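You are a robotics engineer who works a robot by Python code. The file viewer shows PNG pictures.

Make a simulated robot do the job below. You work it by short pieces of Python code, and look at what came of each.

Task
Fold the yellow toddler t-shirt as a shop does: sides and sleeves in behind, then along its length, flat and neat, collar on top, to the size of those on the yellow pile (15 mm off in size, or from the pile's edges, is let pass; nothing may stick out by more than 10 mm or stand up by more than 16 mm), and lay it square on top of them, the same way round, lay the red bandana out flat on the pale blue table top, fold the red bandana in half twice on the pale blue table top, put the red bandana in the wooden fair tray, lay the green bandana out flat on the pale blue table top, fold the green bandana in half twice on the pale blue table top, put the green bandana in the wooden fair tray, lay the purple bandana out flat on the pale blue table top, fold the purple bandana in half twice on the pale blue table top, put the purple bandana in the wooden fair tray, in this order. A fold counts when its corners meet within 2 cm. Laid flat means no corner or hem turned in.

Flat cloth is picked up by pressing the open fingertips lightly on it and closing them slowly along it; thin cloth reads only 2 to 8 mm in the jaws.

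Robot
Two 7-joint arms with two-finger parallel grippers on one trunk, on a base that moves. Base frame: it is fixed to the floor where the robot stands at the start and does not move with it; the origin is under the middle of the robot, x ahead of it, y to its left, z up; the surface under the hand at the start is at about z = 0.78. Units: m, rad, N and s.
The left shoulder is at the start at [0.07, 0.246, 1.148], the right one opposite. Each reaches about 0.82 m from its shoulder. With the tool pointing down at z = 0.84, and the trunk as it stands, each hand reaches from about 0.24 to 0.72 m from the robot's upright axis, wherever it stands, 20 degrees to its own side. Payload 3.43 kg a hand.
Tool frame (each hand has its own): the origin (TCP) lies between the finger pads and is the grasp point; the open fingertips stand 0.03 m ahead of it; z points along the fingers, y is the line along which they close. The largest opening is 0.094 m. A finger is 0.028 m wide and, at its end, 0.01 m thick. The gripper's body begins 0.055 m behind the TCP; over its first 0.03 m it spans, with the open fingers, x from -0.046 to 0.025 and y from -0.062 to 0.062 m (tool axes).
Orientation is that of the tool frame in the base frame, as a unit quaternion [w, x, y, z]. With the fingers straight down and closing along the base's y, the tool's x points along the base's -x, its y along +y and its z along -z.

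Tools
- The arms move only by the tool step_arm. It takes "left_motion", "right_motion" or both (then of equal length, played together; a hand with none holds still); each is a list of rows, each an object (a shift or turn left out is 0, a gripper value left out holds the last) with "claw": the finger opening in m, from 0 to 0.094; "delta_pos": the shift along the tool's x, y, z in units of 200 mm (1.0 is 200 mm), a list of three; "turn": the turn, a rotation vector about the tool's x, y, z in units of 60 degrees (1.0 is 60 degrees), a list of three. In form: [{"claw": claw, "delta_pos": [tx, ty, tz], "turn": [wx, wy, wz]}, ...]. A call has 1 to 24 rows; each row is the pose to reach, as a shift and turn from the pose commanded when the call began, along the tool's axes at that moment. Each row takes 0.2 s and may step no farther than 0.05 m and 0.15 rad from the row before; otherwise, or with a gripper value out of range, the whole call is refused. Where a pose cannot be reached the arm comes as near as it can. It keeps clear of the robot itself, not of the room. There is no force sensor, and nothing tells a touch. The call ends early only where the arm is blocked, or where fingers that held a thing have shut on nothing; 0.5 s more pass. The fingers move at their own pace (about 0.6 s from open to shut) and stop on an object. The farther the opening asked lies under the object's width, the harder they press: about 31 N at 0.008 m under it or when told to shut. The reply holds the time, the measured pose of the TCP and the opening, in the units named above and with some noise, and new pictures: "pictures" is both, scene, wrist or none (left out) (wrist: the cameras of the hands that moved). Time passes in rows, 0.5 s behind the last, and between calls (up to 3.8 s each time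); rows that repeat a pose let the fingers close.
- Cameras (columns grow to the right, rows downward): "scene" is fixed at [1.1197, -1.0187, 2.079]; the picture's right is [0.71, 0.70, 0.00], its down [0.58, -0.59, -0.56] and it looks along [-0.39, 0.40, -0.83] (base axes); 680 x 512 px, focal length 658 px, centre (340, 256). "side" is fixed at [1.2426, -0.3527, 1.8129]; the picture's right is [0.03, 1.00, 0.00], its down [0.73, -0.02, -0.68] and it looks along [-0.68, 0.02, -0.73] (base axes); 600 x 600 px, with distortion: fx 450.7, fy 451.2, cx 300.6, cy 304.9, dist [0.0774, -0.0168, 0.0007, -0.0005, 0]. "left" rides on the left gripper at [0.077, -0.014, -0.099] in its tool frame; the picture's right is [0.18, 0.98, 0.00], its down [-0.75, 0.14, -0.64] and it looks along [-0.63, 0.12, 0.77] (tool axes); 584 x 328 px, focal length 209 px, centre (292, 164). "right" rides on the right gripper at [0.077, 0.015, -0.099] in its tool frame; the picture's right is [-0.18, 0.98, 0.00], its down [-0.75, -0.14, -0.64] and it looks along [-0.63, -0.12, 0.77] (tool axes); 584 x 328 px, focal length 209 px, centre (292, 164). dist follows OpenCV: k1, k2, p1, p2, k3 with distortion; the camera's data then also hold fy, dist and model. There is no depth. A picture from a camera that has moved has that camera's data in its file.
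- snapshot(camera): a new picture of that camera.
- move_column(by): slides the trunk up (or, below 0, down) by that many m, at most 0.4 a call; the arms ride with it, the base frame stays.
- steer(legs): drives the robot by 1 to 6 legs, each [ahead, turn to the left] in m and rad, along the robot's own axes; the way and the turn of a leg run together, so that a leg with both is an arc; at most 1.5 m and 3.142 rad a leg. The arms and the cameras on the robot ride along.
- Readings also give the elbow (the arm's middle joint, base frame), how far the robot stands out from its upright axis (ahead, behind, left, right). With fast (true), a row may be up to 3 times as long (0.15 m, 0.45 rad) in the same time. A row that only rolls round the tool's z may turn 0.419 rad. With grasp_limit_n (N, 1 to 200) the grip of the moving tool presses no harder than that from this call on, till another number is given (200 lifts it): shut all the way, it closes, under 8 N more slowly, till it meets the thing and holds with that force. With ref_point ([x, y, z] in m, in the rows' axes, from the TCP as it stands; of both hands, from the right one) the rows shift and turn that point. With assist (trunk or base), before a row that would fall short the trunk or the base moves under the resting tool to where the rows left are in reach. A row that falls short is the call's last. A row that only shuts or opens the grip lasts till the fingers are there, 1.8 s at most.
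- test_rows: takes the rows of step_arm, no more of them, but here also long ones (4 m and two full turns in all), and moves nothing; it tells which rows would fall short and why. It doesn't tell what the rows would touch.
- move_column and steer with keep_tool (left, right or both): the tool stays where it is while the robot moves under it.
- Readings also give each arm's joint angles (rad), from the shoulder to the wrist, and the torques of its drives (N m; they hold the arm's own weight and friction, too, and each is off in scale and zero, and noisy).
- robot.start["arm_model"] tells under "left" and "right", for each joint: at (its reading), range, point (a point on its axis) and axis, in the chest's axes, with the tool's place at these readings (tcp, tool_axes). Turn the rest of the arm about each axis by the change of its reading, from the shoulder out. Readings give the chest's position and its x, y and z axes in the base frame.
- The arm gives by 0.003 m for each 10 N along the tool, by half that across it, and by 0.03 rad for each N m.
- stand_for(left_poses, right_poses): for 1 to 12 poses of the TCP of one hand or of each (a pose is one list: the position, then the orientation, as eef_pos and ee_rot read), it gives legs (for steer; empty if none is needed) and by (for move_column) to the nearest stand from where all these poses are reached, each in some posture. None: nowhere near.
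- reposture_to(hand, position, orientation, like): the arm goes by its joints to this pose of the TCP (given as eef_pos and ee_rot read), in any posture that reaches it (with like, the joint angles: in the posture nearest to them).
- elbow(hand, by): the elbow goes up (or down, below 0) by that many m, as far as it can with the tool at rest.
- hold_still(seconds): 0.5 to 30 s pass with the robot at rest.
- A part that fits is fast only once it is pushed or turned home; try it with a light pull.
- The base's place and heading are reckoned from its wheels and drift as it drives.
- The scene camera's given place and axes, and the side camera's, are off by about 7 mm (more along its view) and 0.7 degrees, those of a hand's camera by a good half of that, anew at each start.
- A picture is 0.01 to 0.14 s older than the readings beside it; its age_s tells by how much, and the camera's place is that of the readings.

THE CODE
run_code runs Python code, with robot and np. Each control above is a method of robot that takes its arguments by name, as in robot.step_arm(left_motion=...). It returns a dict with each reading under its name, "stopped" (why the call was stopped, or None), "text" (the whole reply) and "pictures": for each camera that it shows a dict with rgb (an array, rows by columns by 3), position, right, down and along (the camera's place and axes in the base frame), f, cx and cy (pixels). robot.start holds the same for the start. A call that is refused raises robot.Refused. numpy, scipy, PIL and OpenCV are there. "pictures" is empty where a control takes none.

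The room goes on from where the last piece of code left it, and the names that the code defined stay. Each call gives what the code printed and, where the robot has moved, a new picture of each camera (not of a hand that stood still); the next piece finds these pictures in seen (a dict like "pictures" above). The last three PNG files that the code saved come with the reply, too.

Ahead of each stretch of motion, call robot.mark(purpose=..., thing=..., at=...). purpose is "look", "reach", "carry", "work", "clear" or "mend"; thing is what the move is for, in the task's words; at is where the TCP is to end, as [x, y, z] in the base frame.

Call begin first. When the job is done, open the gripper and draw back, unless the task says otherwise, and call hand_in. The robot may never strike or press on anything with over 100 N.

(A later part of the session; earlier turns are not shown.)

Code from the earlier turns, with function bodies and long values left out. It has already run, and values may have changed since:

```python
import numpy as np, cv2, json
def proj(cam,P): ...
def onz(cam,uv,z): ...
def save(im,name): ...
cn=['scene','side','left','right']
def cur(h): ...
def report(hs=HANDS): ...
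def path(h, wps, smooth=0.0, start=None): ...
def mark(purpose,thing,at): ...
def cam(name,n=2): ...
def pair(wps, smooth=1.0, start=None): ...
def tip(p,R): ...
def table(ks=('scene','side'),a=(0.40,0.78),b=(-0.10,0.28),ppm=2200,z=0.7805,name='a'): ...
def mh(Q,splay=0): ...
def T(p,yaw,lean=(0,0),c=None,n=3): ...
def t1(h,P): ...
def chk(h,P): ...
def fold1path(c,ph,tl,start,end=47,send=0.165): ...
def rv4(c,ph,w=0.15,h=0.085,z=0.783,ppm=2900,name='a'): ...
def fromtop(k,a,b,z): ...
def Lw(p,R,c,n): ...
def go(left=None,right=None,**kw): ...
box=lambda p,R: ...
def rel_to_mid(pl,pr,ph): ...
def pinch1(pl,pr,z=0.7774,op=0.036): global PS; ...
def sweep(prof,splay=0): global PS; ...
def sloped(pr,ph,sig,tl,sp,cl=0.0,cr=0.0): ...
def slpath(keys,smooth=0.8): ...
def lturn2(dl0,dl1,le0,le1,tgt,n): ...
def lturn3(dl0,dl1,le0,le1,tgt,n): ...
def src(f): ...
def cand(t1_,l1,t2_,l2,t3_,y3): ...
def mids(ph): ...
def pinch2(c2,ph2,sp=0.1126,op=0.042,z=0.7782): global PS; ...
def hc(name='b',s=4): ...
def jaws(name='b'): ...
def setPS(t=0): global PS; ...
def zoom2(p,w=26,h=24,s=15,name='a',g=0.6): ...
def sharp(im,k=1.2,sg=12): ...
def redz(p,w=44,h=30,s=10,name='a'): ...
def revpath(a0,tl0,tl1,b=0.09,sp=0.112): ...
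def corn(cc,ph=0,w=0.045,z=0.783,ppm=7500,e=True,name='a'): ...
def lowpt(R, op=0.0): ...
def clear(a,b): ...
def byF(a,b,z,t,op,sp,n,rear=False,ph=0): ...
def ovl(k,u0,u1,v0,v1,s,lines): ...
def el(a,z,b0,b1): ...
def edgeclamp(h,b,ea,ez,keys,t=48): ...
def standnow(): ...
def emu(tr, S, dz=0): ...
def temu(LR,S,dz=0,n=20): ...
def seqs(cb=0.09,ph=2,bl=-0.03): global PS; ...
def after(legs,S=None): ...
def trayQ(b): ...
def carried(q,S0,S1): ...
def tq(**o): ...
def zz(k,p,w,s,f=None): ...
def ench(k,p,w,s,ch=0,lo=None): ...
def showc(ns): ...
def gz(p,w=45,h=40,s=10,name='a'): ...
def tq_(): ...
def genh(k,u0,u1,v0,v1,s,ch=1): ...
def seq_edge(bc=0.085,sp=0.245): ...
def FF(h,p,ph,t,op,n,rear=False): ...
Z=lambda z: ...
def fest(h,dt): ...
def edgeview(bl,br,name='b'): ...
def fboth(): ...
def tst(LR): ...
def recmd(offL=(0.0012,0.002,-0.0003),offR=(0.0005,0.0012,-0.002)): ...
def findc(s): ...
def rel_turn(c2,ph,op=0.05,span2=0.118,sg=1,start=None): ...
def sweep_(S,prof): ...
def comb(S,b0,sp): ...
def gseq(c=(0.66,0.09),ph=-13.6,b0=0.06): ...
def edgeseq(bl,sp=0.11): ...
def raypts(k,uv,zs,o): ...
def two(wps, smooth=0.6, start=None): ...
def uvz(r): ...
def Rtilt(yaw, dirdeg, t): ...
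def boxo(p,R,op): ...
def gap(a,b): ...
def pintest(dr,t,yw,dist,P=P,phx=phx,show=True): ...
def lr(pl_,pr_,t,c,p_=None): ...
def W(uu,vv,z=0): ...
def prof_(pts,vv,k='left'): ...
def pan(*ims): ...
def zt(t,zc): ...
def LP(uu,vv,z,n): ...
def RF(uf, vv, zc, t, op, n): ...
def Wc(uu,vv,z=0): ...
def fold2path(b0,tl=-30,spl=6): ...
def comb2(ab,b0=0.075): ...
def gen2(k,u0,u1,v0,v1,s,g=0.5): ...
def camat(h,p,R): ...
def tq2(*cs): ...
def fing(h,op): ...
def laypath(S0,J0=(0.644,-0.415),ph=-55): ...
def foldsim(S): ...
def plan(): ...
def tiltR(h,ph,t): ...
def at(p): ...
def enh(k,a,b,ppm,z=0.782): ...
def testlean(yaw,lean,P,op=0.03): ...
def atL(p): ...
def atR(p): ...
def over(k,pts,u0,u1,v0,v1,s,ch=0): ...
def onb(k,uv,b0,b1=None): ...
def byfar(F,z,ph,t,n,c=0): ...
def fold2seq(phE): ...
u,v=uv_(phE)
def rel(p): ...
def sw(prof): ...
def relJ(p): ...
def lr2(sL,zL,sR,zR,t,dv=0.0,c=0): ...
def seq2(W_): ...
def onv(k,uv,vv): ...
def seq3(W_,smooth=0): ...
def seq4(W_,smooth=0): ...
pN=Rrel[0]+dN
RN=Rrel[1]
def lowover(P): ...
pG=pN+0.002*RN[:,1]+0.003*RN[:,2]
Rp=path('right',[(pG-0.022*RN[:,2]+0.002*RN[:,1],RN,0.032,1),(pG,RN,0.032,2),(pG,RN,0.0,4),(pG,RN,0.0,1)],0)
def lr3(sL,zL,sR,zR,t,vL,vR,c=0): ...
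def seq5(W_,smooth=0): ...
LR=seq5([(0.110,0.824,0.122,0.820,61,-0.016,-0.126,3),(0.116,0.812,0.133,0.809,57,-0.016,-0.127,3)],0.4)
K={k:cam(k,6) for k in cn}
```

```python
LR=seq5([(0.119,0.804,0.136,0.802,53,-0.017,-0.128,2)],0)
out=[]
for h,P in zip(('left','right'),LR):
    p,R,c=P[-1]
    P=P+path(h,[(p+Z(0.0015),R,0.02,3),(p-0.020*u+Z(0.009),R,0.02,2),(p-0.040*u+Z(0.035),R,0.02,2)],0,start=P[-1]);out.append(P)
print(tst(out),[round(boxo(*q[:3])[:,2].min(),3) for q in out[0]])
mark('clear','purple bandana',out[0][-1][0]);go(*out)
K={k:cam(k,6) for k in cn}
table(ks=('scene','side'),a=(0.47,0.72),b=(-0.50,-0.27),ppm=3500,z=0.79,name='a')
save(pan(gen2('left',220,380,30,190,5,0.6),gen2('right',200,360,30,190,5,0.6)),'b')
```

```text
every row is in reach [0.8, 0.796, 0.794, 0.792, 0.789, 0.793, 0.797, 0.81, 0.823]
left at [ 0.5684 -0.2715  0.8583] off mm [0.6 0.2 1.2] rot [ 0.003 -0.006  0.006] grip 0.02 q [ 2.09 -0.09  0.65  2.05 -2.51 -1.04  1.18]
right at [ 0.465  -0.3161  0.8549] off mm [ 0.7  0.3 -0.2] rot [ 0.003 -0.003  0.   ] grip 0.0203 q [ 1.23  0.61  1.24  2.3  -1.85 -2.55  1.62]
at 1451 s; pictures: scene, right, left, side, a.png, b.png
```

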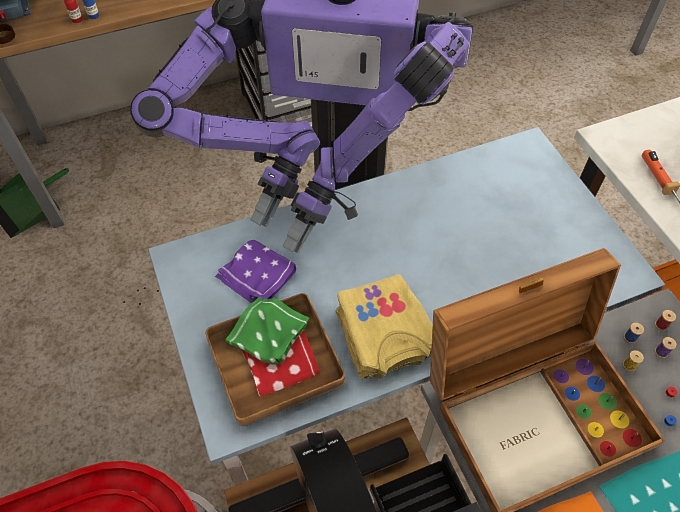

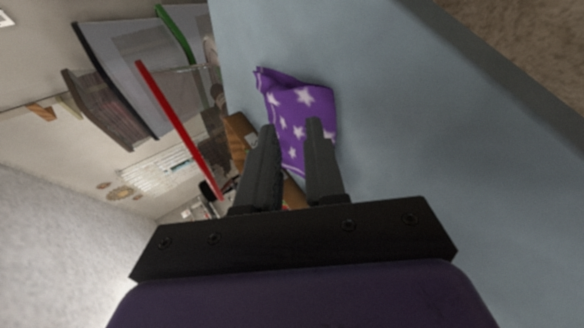

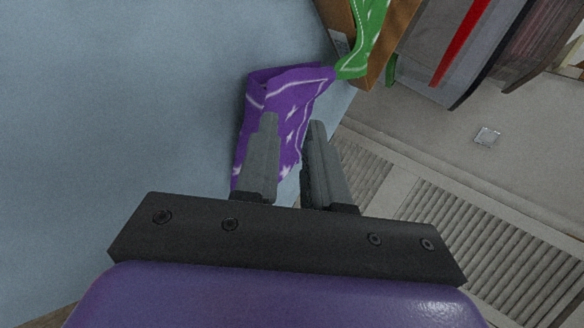

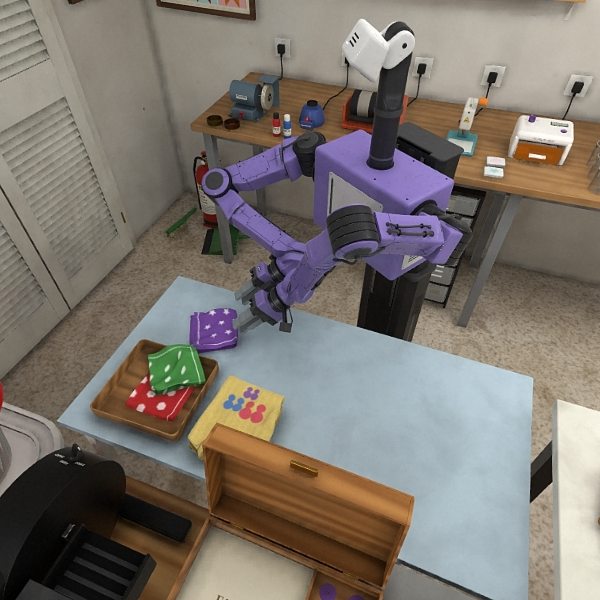

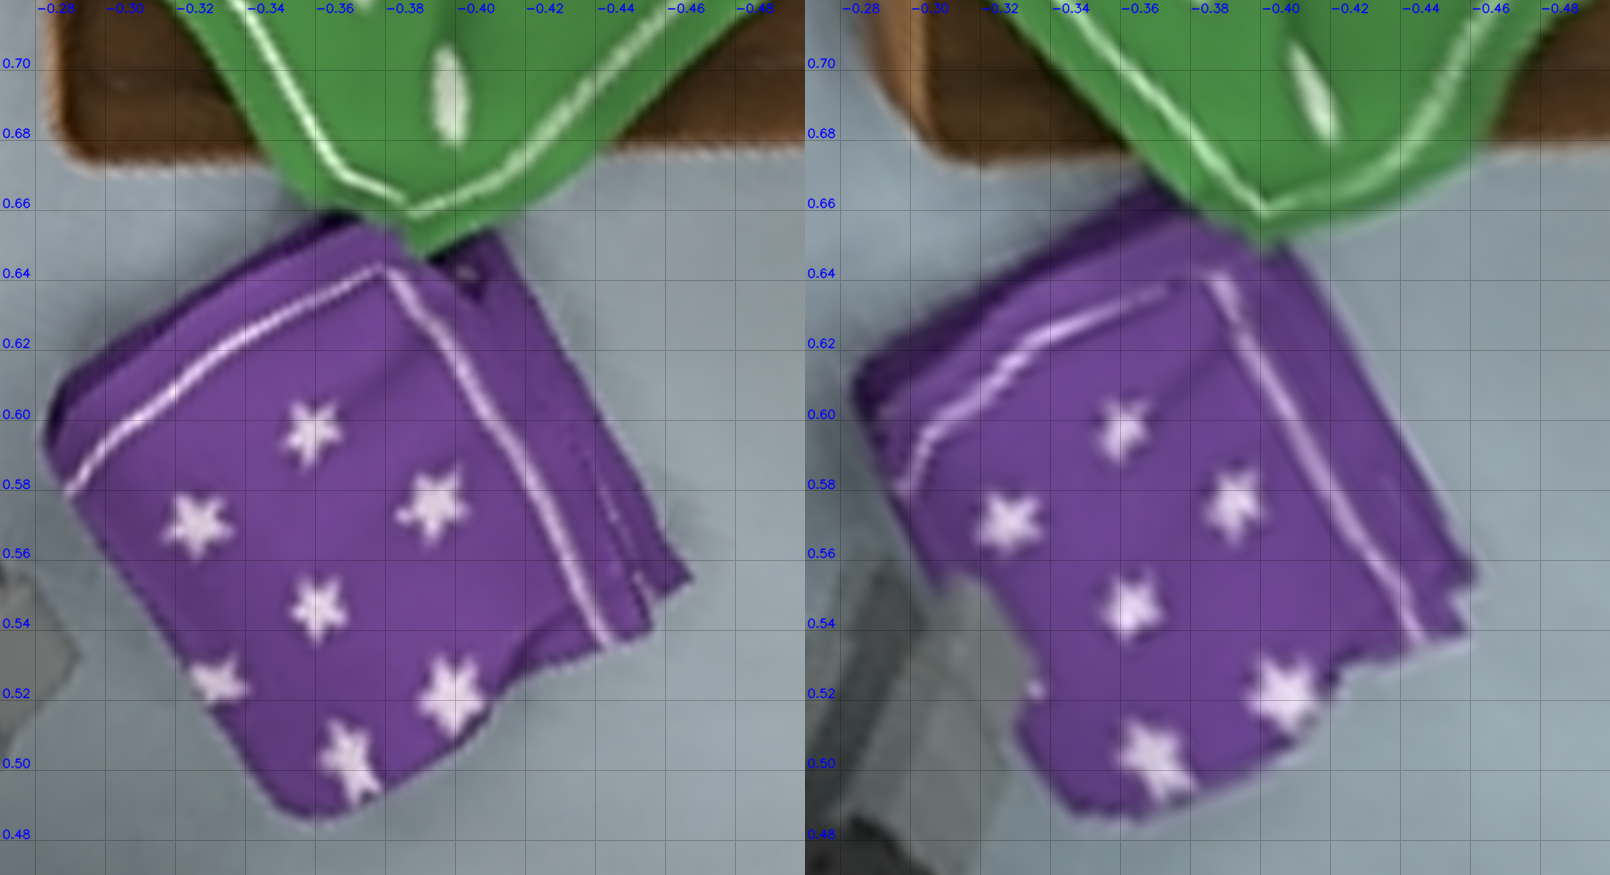

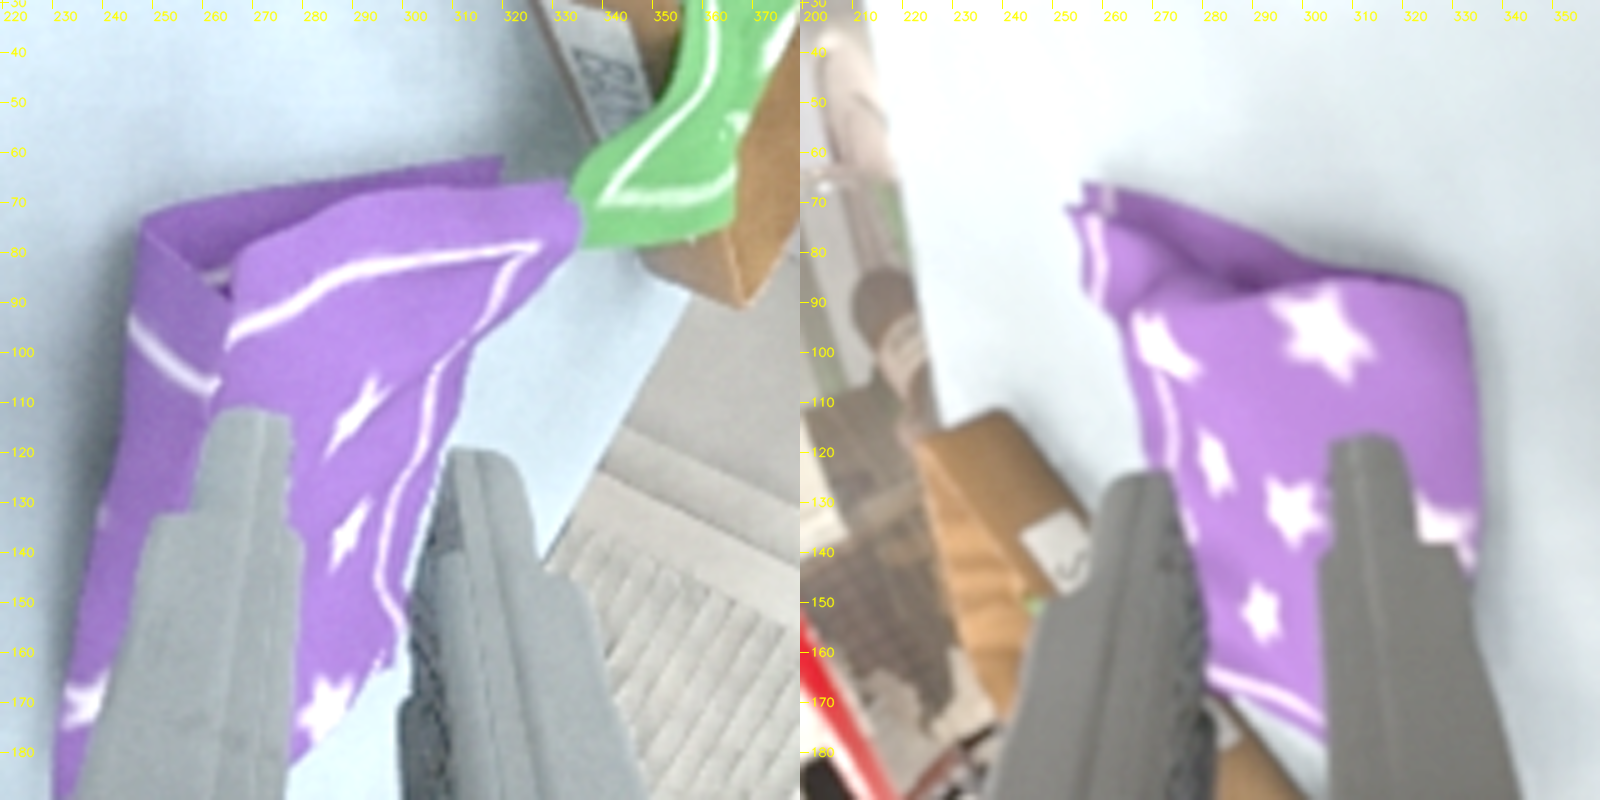

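```python
K={k:cam(k,10) for k in cn}
save(pan(genh('side',182,215,330,360,26,0),genh('scene',242,280,283,312,26,0)),'a')
save(genh('left',285,360,50,105,16,0),'b')
```

```text
at 1451 s; pictures: a.png, b.png
```

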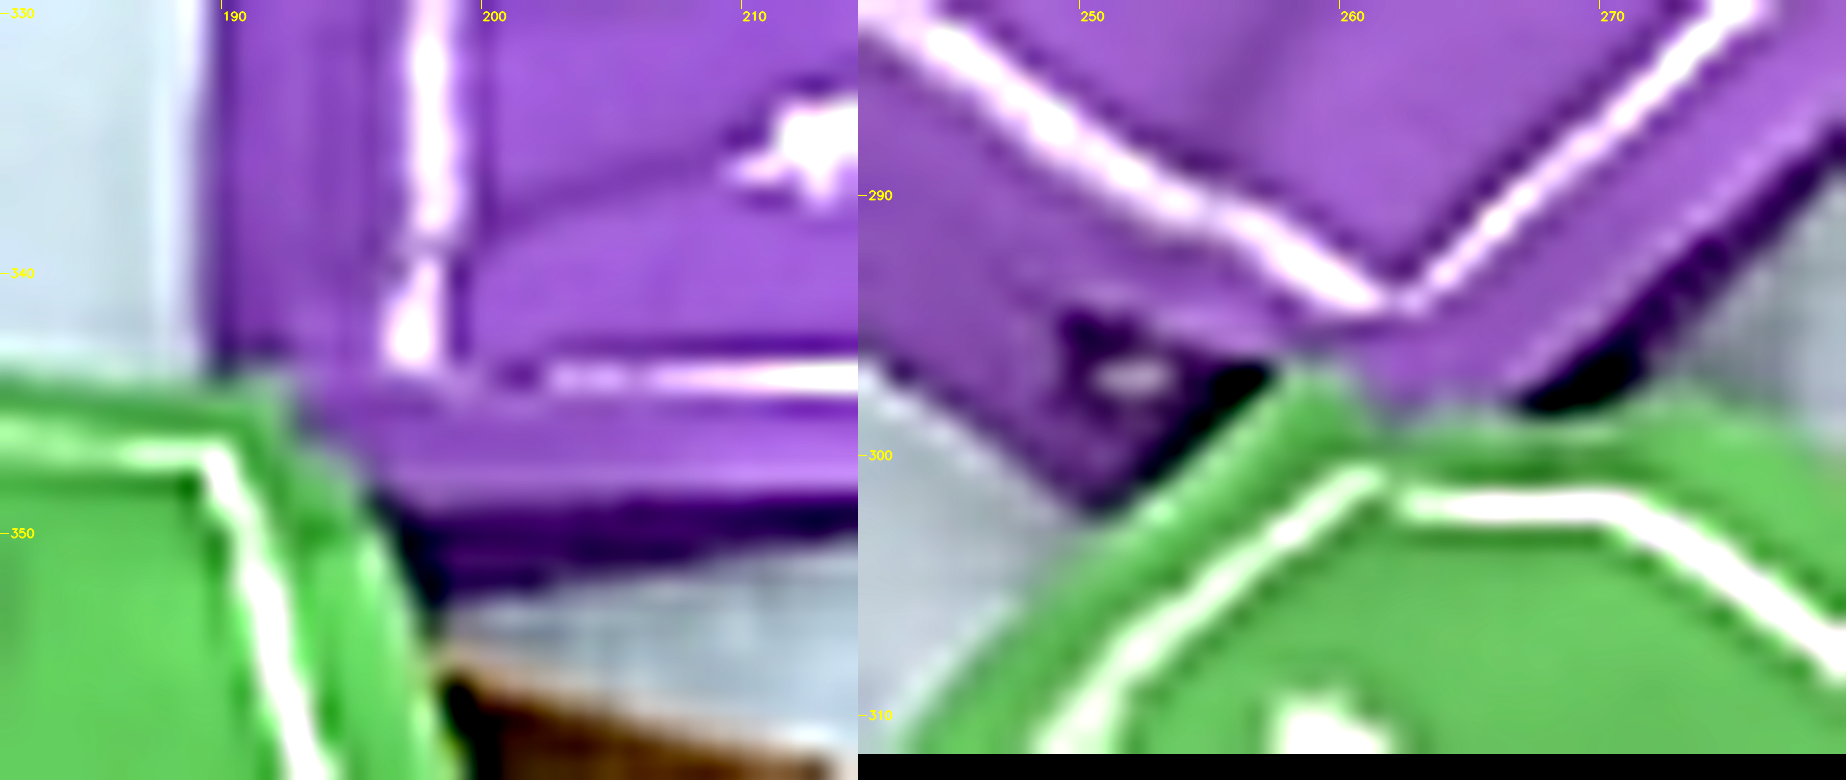

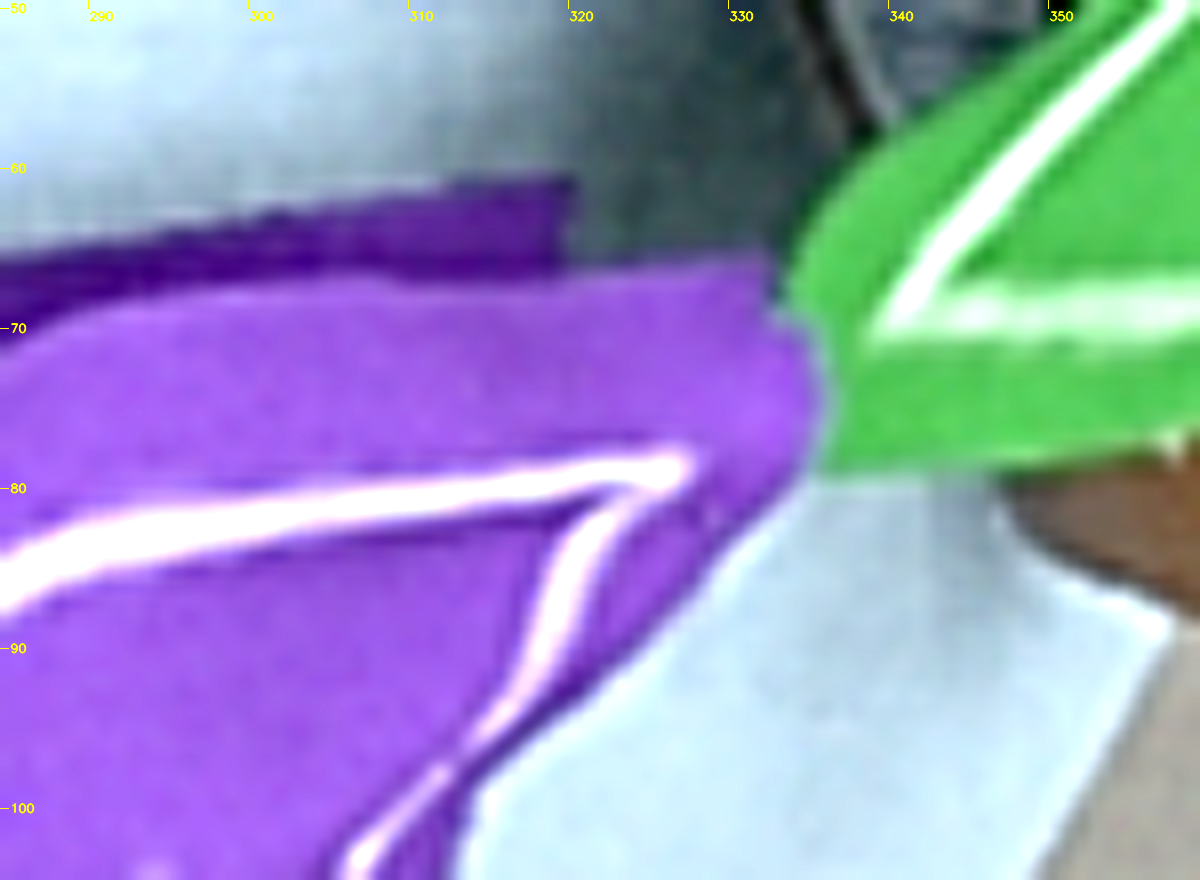

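```python
print('Pb',relJ(onz(K['left'],np.array([320.5,60.5]),0.7815)))
for nm,o in dict(Paw=dict(side=(197.5,343.5),scene=(262.3,294.3),left=(327,78.5)),Gw=dict(side=(189.7,347),scene=(261.5,300.7),left=(339,70.5))).items():
    p,e=tq(**o);print(nm,p,e,relJ(p))
for z in(0.783,0.786,0.79,0.795): print(z,'blob',relJ(onz(K['scene'],np.array([252.3,297.]),z)),'hem',relJ(onz(K['scene'],np.array([250.,302.3]),z)),relJ(onz(K['scene'],np.array([242.,296.5]),z)),'side hem',relJ(onz(K['side'],np.array([189.3,342.]),z)),'far',relJ(onz(K['side'],np.array([199,352.8]),z)))
for z in(0.80,0.806,0.812): print(z,'Pa tip',relJ(onz(K['left'],np.array([332.5,65.5]),z)))
print(report())
```

```text
Pb (-28, 6, 0.7815)
Paw [ 0.65   -0.3814  0.8045] [0.8, 0.7, 0.2] (-46, -5, 0.8045)
Gw [ 0.668  -0.3914  0.8082] [2.6, 2.6, 2.1] (-28, 5, 0.8082)
0.783 blob (-35, -29, 0.783) hem (-22, -24, 0.783) (-22, -49, 0.783) side hem (-21, -34, 0.783) far (-47, 10, 0.783)
0.786 blob (-34, -27, 0.786) hem (-20, -22, 0.786) (-21, -47, 0.786) side hem (-22, -31, 0.786) far (-47, 13, 0.786)
0.79 blob (-33, -25, 0.79) hem (-19, -20, 0.79) (-20, -45, 0.79) side hem (-22, -28, 0.79) far (-48, 16, 0.79)
0.795 blob (-31, -23, 0.795) hem (-17, -18, 0.795) (-18, -43, 0.795) side hem (-23, -24, 0.795) far (-48, 20, 0.795)
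0.8 Pa tip (-32, 6, 0.8)
0.806 Pa tip (-45, 9, 0.806)
0.812 Pa tip (-59, 12, 0.812)
left at [ 0.5684 -0.2715  0.8583] off mm [0.6 0.2 1.2] rot [ 0.003 -0.006  0.006] grip 0.02 q [ 2.09 -0.09  0.65  2.05 -2.51 -1.04  1.18]
right at [ 0.465  -0.3161  0.8549] off mm [ 0.7  0.3 -0.2] rot [ 0.003 -0.003  0.   ] grip 0.0203 q [ 1.23  0.61  1.24  2.3  -1.85 -2.55  1.62]
None
at 1451 s; pictures: none, as the robot has not moved
```

```python
def uvview(k,z,u0=-0.16,u1=0.02,v0=-0.16,v1=0.04,ppm=4500,gam=0.55):
    J0=np.array([0.679,-0.418,0]);us=np.arange(u0,u1,1/ppm);vs=np.arange(v1,v0,-1/ppm)
    UU,VV=np.meshgrid(us,vs);P=J0+UU[...,None]*u+VV[...,None]*v+np.array([0,0,z])
    q=proj(K[k],P.reshape(-1,3)).reshape(*UU.shape,2).astype(np.float32)
    im=cv2.remap(K[k]['rgb'].astype(np.float32),q[...,0],q[...,1],cv2.INTER_LANCZOS4)
    im=(np.clip(im/170,0,1)**gam*255).astype(np.uint8);im=np.ascontiguousarray(im)
    for x in np.arange(np.ceil(u0*100),u1*100):
        X=int((x/100-u0)*ppm);im[:,X]=im[:,X]*0.75;cv2.putText(im,'%d'%(x*10),(X+2,12),0,0.4,(0,0,255),1)
    for y in np.arange(np.ceil(v0*100),v1*100):
        Y=min(int((v1-y/100)*ppm),im.shape[0]-1);im[Y]=im[Y]*0.75;cv2.putText(im,'%d'%(y*10),(2,Y-2),0,0.4,(0,0,255),1)
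    return im
save(pan(uvview('scene',0.7815),uvview('side',0.7815)),'a')
```

```text
at 1451 s; pictures: a.png
```

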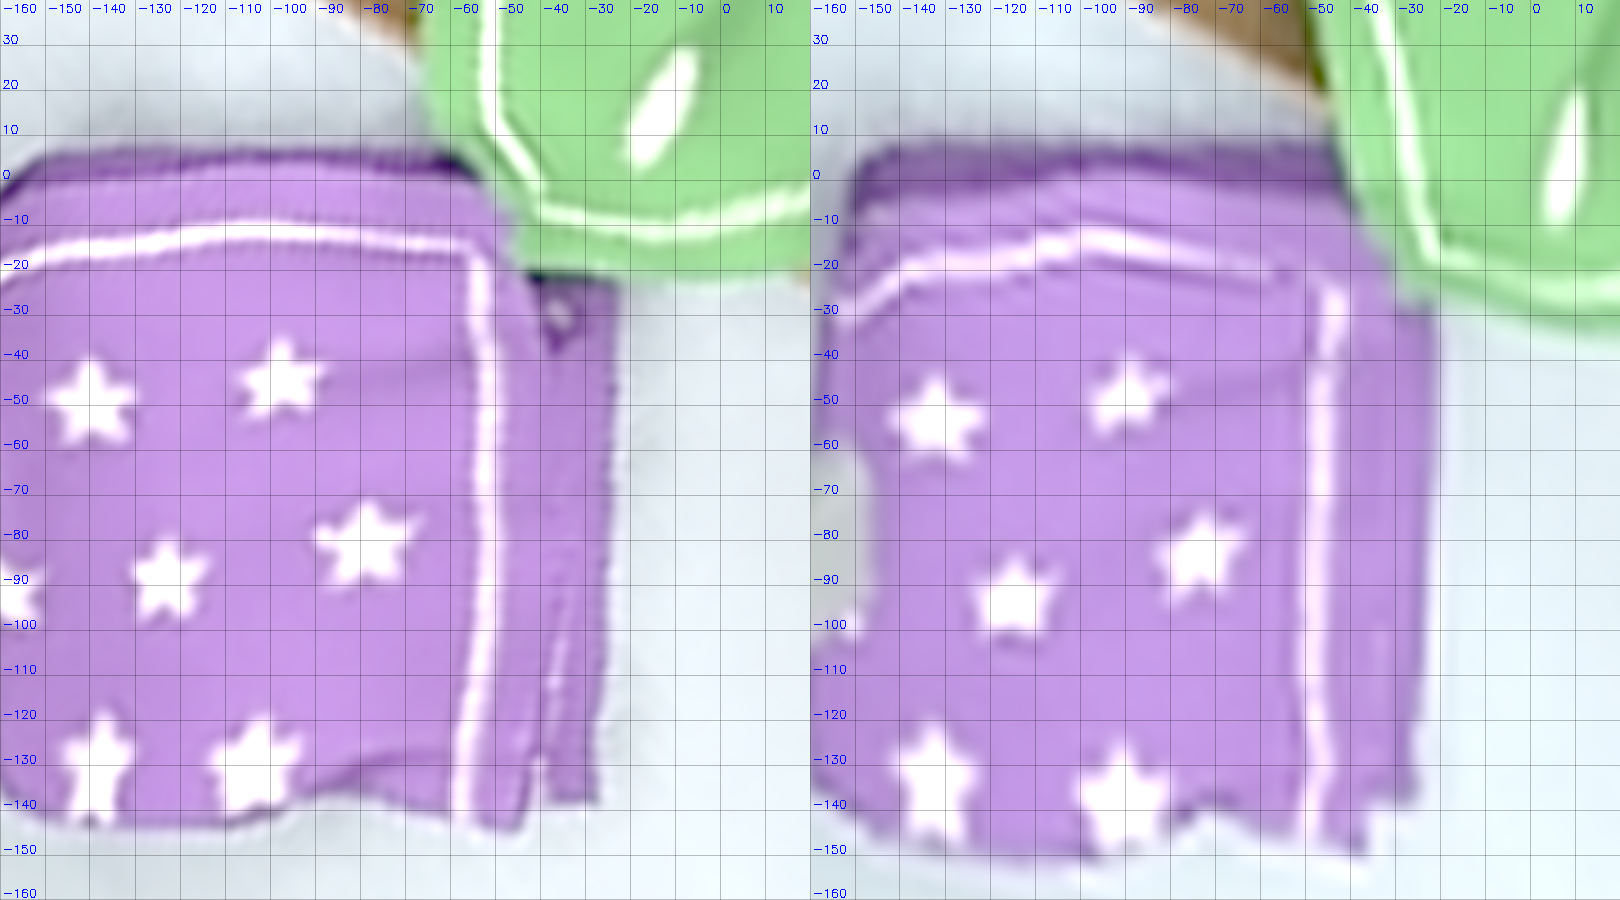

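```python
J0=np.array([0.679,-0.418,0])
def UV(uu,vv,z): return J0+uu/1e3*u+vv/1e3*v+Z(z)
tp=UV(-42,-8,0.838)
Rp=path('right',[T(UV(-120,-110,0.875),50,(18,-8),0.012,6),T(tp+Z(0.012),76,(10,30),0.0,6),T(tp,78,(8,40),0.0,2)],0.6)
print(t1('right',Rp),chk('right',Rp),min(gap(cur('left'),b) for b in Rp),[round(boxo(*q[:3])[:,2].min(),3) for q in Rp])
p,R,c=Rp[-1];print(relJ(p+R@np.array([0.077,0.015,-0.099])))
```

```text
every row is in reach [0.023 0.126] 0.019 [0.828, 0.836, 0.844, 0.852, 0.86, 0.866, 0.864, 0.859, 0.855, 0.851, 0.846, 0.842, 0.835, 0.829]
(51, -117, 0.8855)
at 1451 s; pictures: scene, side
```

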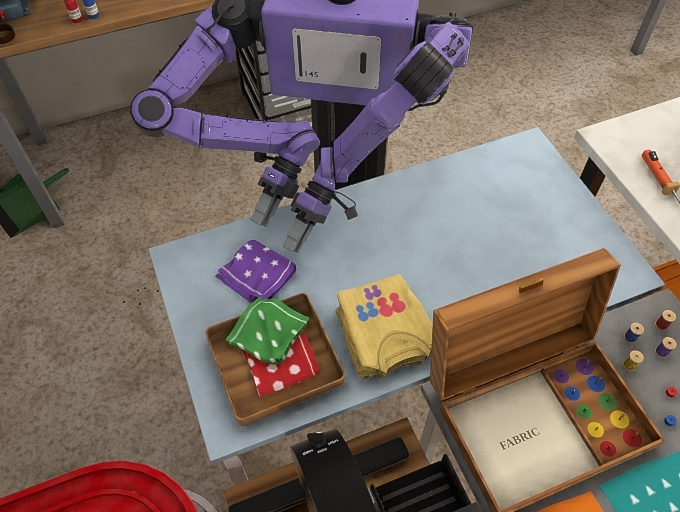

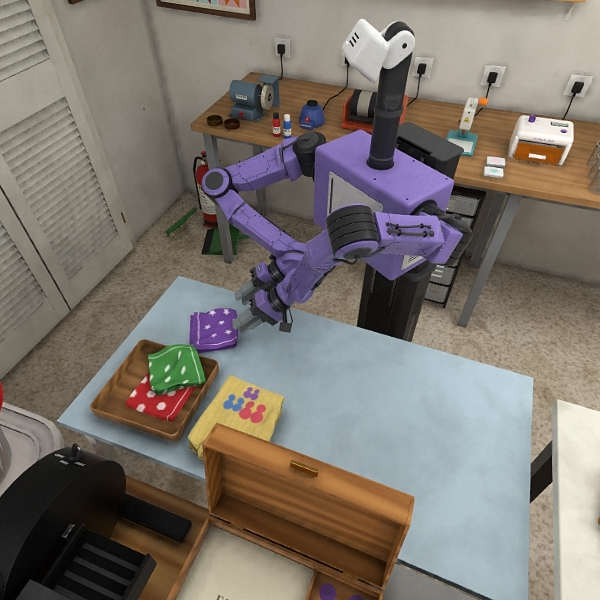

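```python
mark('reach','purple bandana, lifted corner',Rp[-1][0]);go(right=Rp)
K={k:cam(k,8) for k in cn}
q=proj(K['right'],UV(-28,-8,0.79)).astype(int);print(q)
save(genh('right',q[0]-75,q[0]+75,max(q[1]-55,0),q[1]+45,11,0),'a')
save(pan(uvview('right',0.784,-0.09,0.02,-0.08,0.04,8000),uvview('right',0.7815,-0.09,0.02,-0.16,0.04,4800)),'b')
```

```text
right at [ 0.6465 -0.4055  0.8604] off mm [ 0.4  0.4 -0.3] rot [ 0.001 -0.005 -0.002] grip 0.0 q [ 1.23  0.45  1.8   0.91 -0.62 -1.69 -1.06]
[268  68]
at 1454 s; pictures: scene, right, side, a.png, b.png
```

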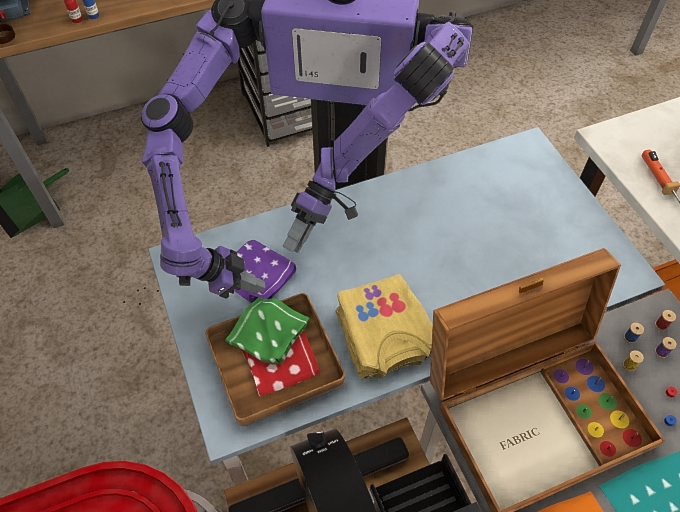

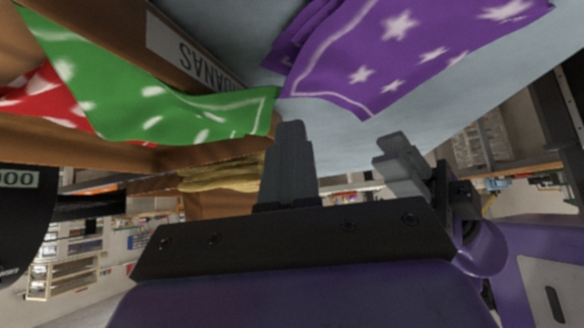

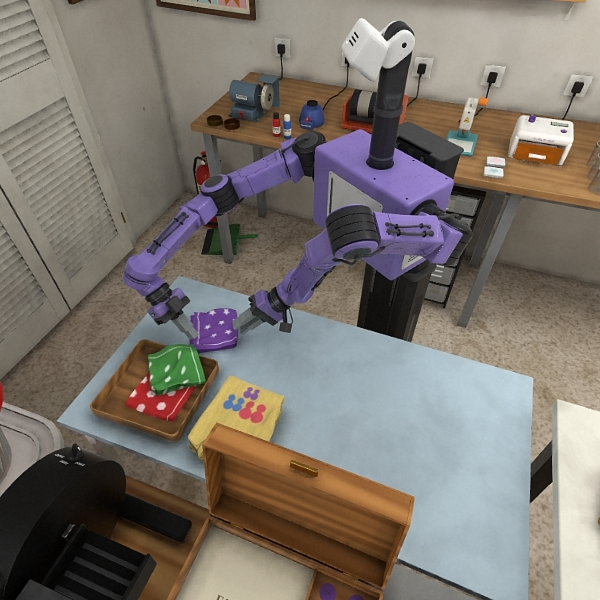

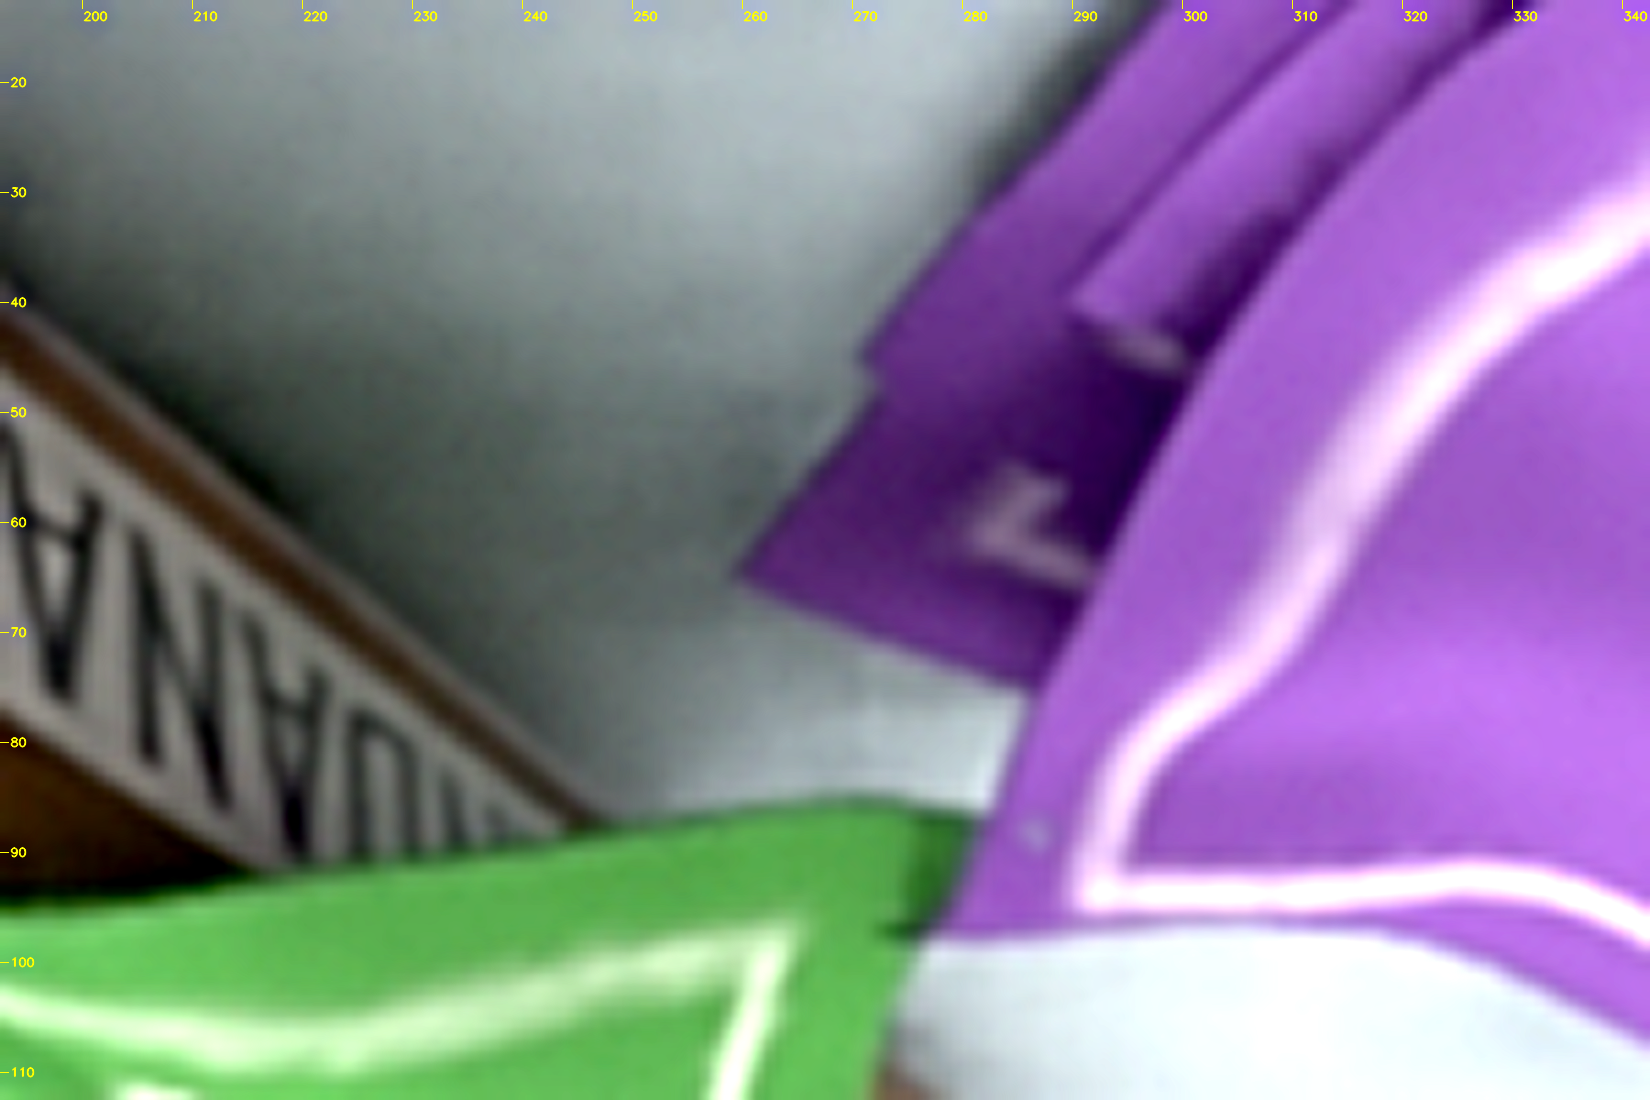

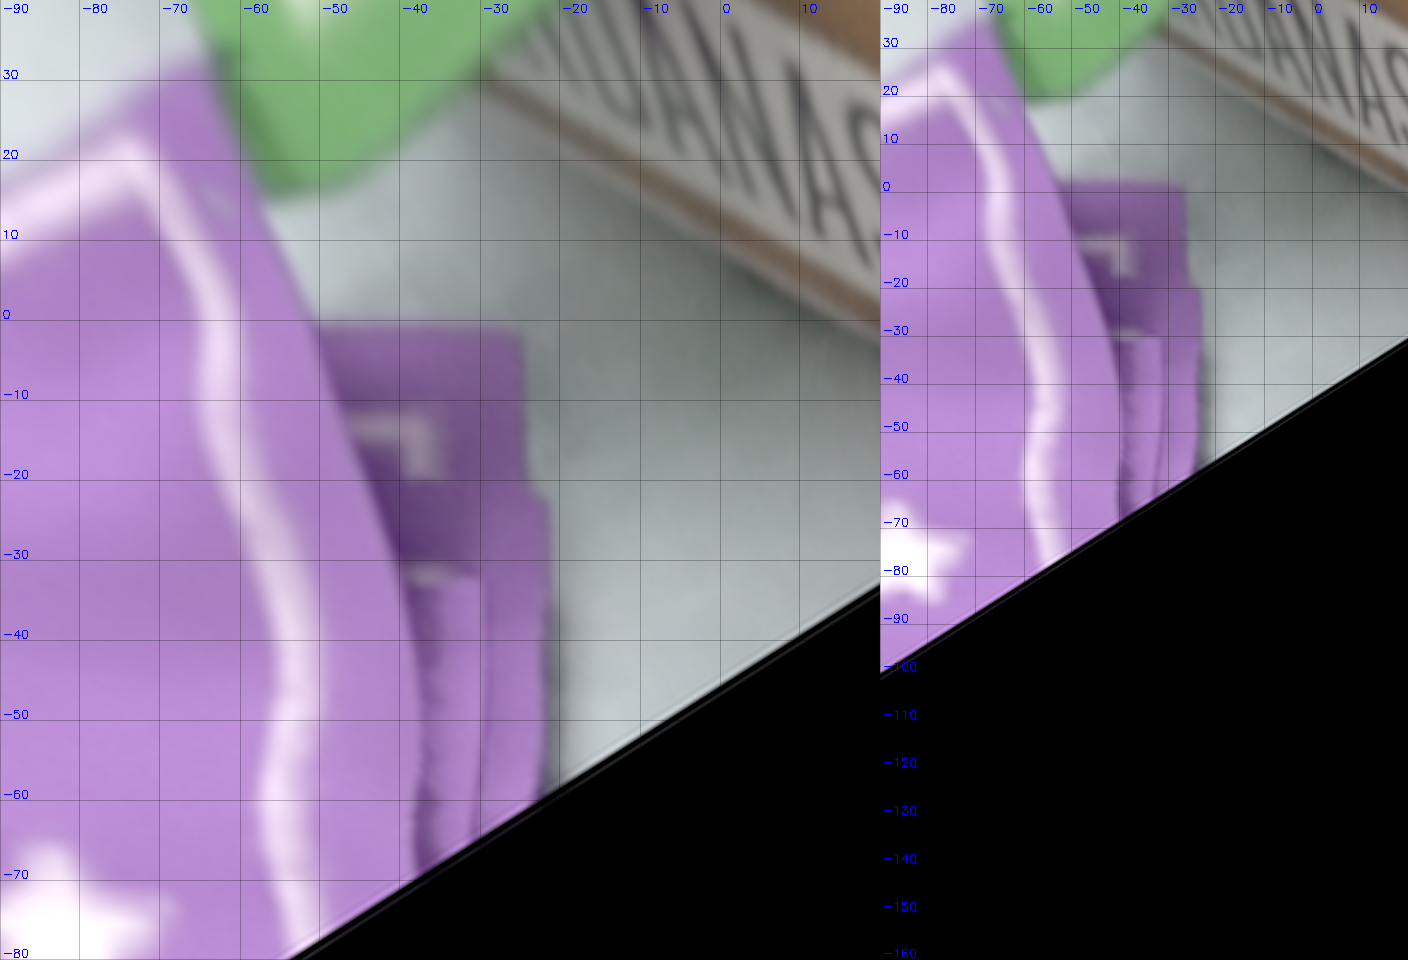

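```python
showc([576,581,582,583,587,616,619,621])
print(src(pair));print(src(setPS));print(src(mh))
```

```text
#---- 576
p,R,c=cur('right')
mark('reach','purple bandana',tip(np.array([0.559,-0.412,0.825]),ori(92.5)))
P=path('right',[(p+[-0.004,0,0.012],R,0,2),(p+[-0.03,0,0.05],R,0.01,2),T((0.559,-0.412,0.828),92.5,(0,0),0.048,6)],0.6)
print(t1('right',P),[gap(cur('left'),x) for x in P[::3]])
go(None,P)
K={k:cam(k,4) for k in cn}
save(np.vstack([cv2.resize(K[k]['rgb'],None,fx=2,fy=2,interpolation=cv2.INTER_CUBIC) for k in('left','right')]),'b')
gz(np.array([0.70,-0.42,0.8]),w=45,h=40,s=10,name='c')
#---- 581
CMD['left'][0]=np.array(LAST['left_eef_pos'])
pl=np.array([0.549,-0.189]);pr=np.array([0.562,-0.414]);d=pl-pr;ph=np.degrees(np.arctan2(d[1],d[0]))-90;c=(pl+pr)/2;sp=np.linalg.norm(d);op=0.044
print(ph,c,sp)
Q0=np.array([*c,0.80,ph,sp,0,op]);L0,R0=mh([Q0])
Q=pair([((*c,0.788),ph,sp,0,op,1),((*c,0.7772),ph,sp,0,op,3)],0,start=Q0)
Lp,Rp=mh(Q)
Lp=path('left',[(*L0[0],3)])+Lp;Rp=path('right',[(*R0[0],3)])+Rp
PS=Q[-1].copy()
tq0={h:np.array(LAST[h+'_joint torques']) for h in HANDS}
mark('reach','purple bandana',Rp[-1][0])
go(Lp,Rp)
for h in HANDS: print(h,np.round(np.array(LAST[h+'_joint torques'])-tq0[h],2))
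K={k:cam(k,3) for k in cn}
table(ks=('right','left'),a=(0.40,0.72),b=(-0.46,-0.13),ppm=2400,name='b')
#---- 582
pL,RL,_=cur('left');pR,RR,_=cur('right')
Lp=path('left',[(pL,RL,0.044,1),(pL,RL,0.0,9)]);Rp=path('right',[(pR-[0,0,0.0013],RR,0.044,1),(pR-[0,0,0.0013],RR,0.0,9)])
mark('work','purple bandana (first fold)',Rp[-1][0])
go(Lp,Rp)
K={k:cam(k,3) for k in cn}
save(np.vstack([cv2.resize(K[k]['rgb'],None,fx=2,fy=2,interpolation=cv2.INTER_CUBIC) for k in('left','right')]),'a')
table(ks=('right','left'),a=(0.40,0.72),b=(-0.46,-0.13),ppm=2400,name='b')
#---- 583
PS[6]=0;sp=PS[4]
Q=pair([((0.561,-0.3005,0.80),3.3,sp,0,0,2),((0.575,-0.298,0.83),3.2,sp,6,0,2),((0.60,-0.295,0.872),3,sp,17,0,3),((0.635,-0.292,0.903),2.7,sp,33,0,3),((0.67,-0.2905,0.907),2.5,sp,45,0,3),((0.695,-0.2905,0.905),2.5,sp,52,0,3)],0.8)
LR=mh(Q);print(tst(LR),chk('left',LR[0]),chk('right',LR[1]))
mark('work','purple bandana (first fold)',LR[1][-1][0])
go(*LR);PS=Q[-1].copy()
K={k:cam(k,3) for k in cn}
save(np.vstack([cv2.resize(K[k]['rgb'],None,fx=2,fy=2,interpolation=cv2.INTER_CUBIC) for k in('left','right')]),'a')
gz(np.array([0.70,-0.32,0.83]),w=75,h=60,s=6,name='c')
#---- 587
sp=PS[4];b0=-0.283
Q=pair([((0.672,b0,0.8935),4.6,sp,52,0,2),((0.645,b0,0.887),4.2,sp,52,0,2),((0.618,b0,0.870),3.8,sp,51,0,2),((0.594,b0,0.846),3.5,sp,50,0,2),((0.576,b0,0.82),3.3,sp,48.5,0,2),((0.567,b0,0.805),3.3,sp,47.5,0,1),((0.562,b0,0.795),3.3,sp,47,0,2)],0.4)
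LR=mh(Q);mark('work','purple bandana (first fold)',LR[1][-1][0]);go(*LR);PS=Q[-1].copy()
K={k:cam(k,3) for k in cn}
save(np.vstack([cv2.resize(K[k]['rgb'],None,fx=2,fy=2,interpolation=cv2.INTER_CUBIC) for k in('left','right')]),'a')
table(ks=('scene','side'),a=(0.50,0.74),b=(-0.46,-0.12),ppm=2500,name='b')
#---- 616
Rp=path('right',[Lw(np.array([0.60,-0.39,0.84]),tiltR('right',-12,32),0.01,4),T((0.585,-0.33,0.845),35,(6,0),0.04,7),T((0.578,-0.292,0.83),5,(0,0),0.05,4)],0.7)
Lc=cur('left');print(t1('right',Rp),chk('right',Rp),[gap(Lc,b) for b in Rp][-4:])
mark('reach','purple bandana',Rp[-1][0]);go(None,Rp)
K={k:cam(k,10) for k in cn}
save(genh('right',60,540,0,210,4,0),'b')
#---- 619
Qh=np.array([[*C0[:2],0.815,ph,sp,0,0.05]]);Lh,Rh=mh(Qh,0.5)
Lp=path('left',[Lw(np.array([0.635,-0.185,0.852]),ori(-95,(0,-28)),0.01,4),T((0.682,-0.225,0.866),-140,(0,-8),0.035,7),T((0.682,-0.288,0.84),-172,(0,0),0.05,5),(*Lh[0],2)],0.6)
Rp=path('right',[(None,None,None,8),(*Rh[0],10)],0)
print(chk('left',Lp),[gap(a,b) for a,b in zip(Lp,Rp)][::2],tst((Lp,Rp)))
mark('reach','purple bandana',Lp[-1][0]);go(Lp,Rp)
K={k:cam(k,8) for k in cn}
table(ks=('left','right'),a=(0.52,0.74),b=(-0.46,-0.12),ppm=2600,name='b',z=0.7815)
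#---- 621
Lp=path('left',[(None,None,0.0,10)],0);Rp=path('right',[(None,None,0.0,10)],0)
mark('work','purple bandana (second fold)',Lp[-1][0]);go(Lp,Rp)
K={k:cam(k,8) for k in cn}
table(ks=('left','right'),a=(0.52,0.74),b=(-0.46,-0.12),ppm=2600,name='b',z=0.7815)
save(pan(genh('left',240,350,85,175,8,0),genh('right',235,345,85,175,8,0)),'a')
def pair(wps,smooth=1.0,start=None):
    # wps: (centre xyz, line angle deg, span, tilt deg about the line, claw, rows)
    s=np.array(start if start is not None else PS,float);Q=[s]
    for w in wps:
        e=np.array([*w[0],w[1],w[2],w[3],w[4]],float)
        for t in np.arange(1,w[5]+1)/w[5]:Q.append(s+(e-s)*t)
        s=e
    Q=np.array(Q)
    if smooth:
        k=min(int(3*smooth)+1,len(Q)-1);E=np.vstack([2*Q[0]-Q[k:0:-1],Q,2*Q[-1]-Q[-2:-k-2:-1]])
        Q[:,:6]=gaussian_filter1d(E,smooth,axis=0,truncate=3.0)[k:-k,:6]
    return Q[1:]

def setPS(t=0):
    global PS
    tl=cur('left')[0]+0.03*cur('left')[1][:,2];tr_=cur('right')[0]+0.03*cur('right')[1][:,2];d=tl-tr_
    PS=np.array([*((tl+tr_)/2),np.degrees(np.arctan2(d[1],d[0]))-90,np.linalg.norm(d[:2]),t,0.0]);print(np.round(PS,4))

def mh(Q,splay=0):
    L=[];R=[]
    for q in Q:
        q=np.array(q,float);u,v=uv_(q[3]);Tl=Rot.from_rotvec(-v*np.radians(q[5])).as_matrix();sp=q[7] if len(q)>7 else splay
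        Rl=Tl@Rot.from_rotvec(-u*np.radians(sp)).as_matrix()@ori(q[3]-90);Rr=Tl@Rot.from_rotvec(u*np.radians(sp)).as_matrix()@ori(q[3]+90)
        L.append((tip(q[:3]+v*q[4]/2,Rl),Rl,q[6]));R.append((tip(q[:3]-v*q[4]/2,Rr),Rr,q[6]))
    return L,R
at 1454 s; pictures: none, as the robot has not moved
```

```python
Rv=tiltR('right',-58,0);Ld=tiltR('left',-62,45)
Rp=path('right',[T(UV(-85,-40,0.86),58,(3,20),0.02,5),Lw(UV(-144,-68,0.835),Rv,0.034,6)],0.6)
Lp=path('left',[Lw(UV(-235,-45,0.85),Ld,0.0,6),(None,None,None,5)],0.5)
print(tst((Lp,Rp)),chk('left',Lp),chk('right',Rp),[gap(a,b) for a,b in zip(Lp,Rp)])
mark('mend','purple bandana (open the second fold)',Rp[-1][0]);go(Lp,Rp)
K={k:cam(k,4) for k in cn}
save(pan(uvview('right',0.79,-0.2,0.0,-0.17,0.03,4300),uvview('left',0.785,-0.2,0.0,-0.17,0.03,4300)),'a')
```

```text
every row is in reach [0.013 0.026] [0.012 0.101] [0.094, 0.097, 0.1, 0.103, 0.106, 0.101, 0.089, 0.077, 0.066, 0.055, 0.044]
left at [ 0.5066 -0.224   0.8725] off mm [ 0.2 -0.2  1.3] rot [ 0.004 -0.006  0.01 ] grip 0.0 q [ 2.22 -0.09  0.73  2.27 -2.36 -1.02  1.13]
right at [ 0.5453 -0.332   0.8644] off mm [ 0.3 -0.1 -0.6] rot [-0.003 -0.004 -0.002] grip 0.0351 q [ 1.57  0.63  1.33  1.8  -1.16 -1.59  0.55]
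at 1457 s; pictures: scene, right, left, side, a.png
```

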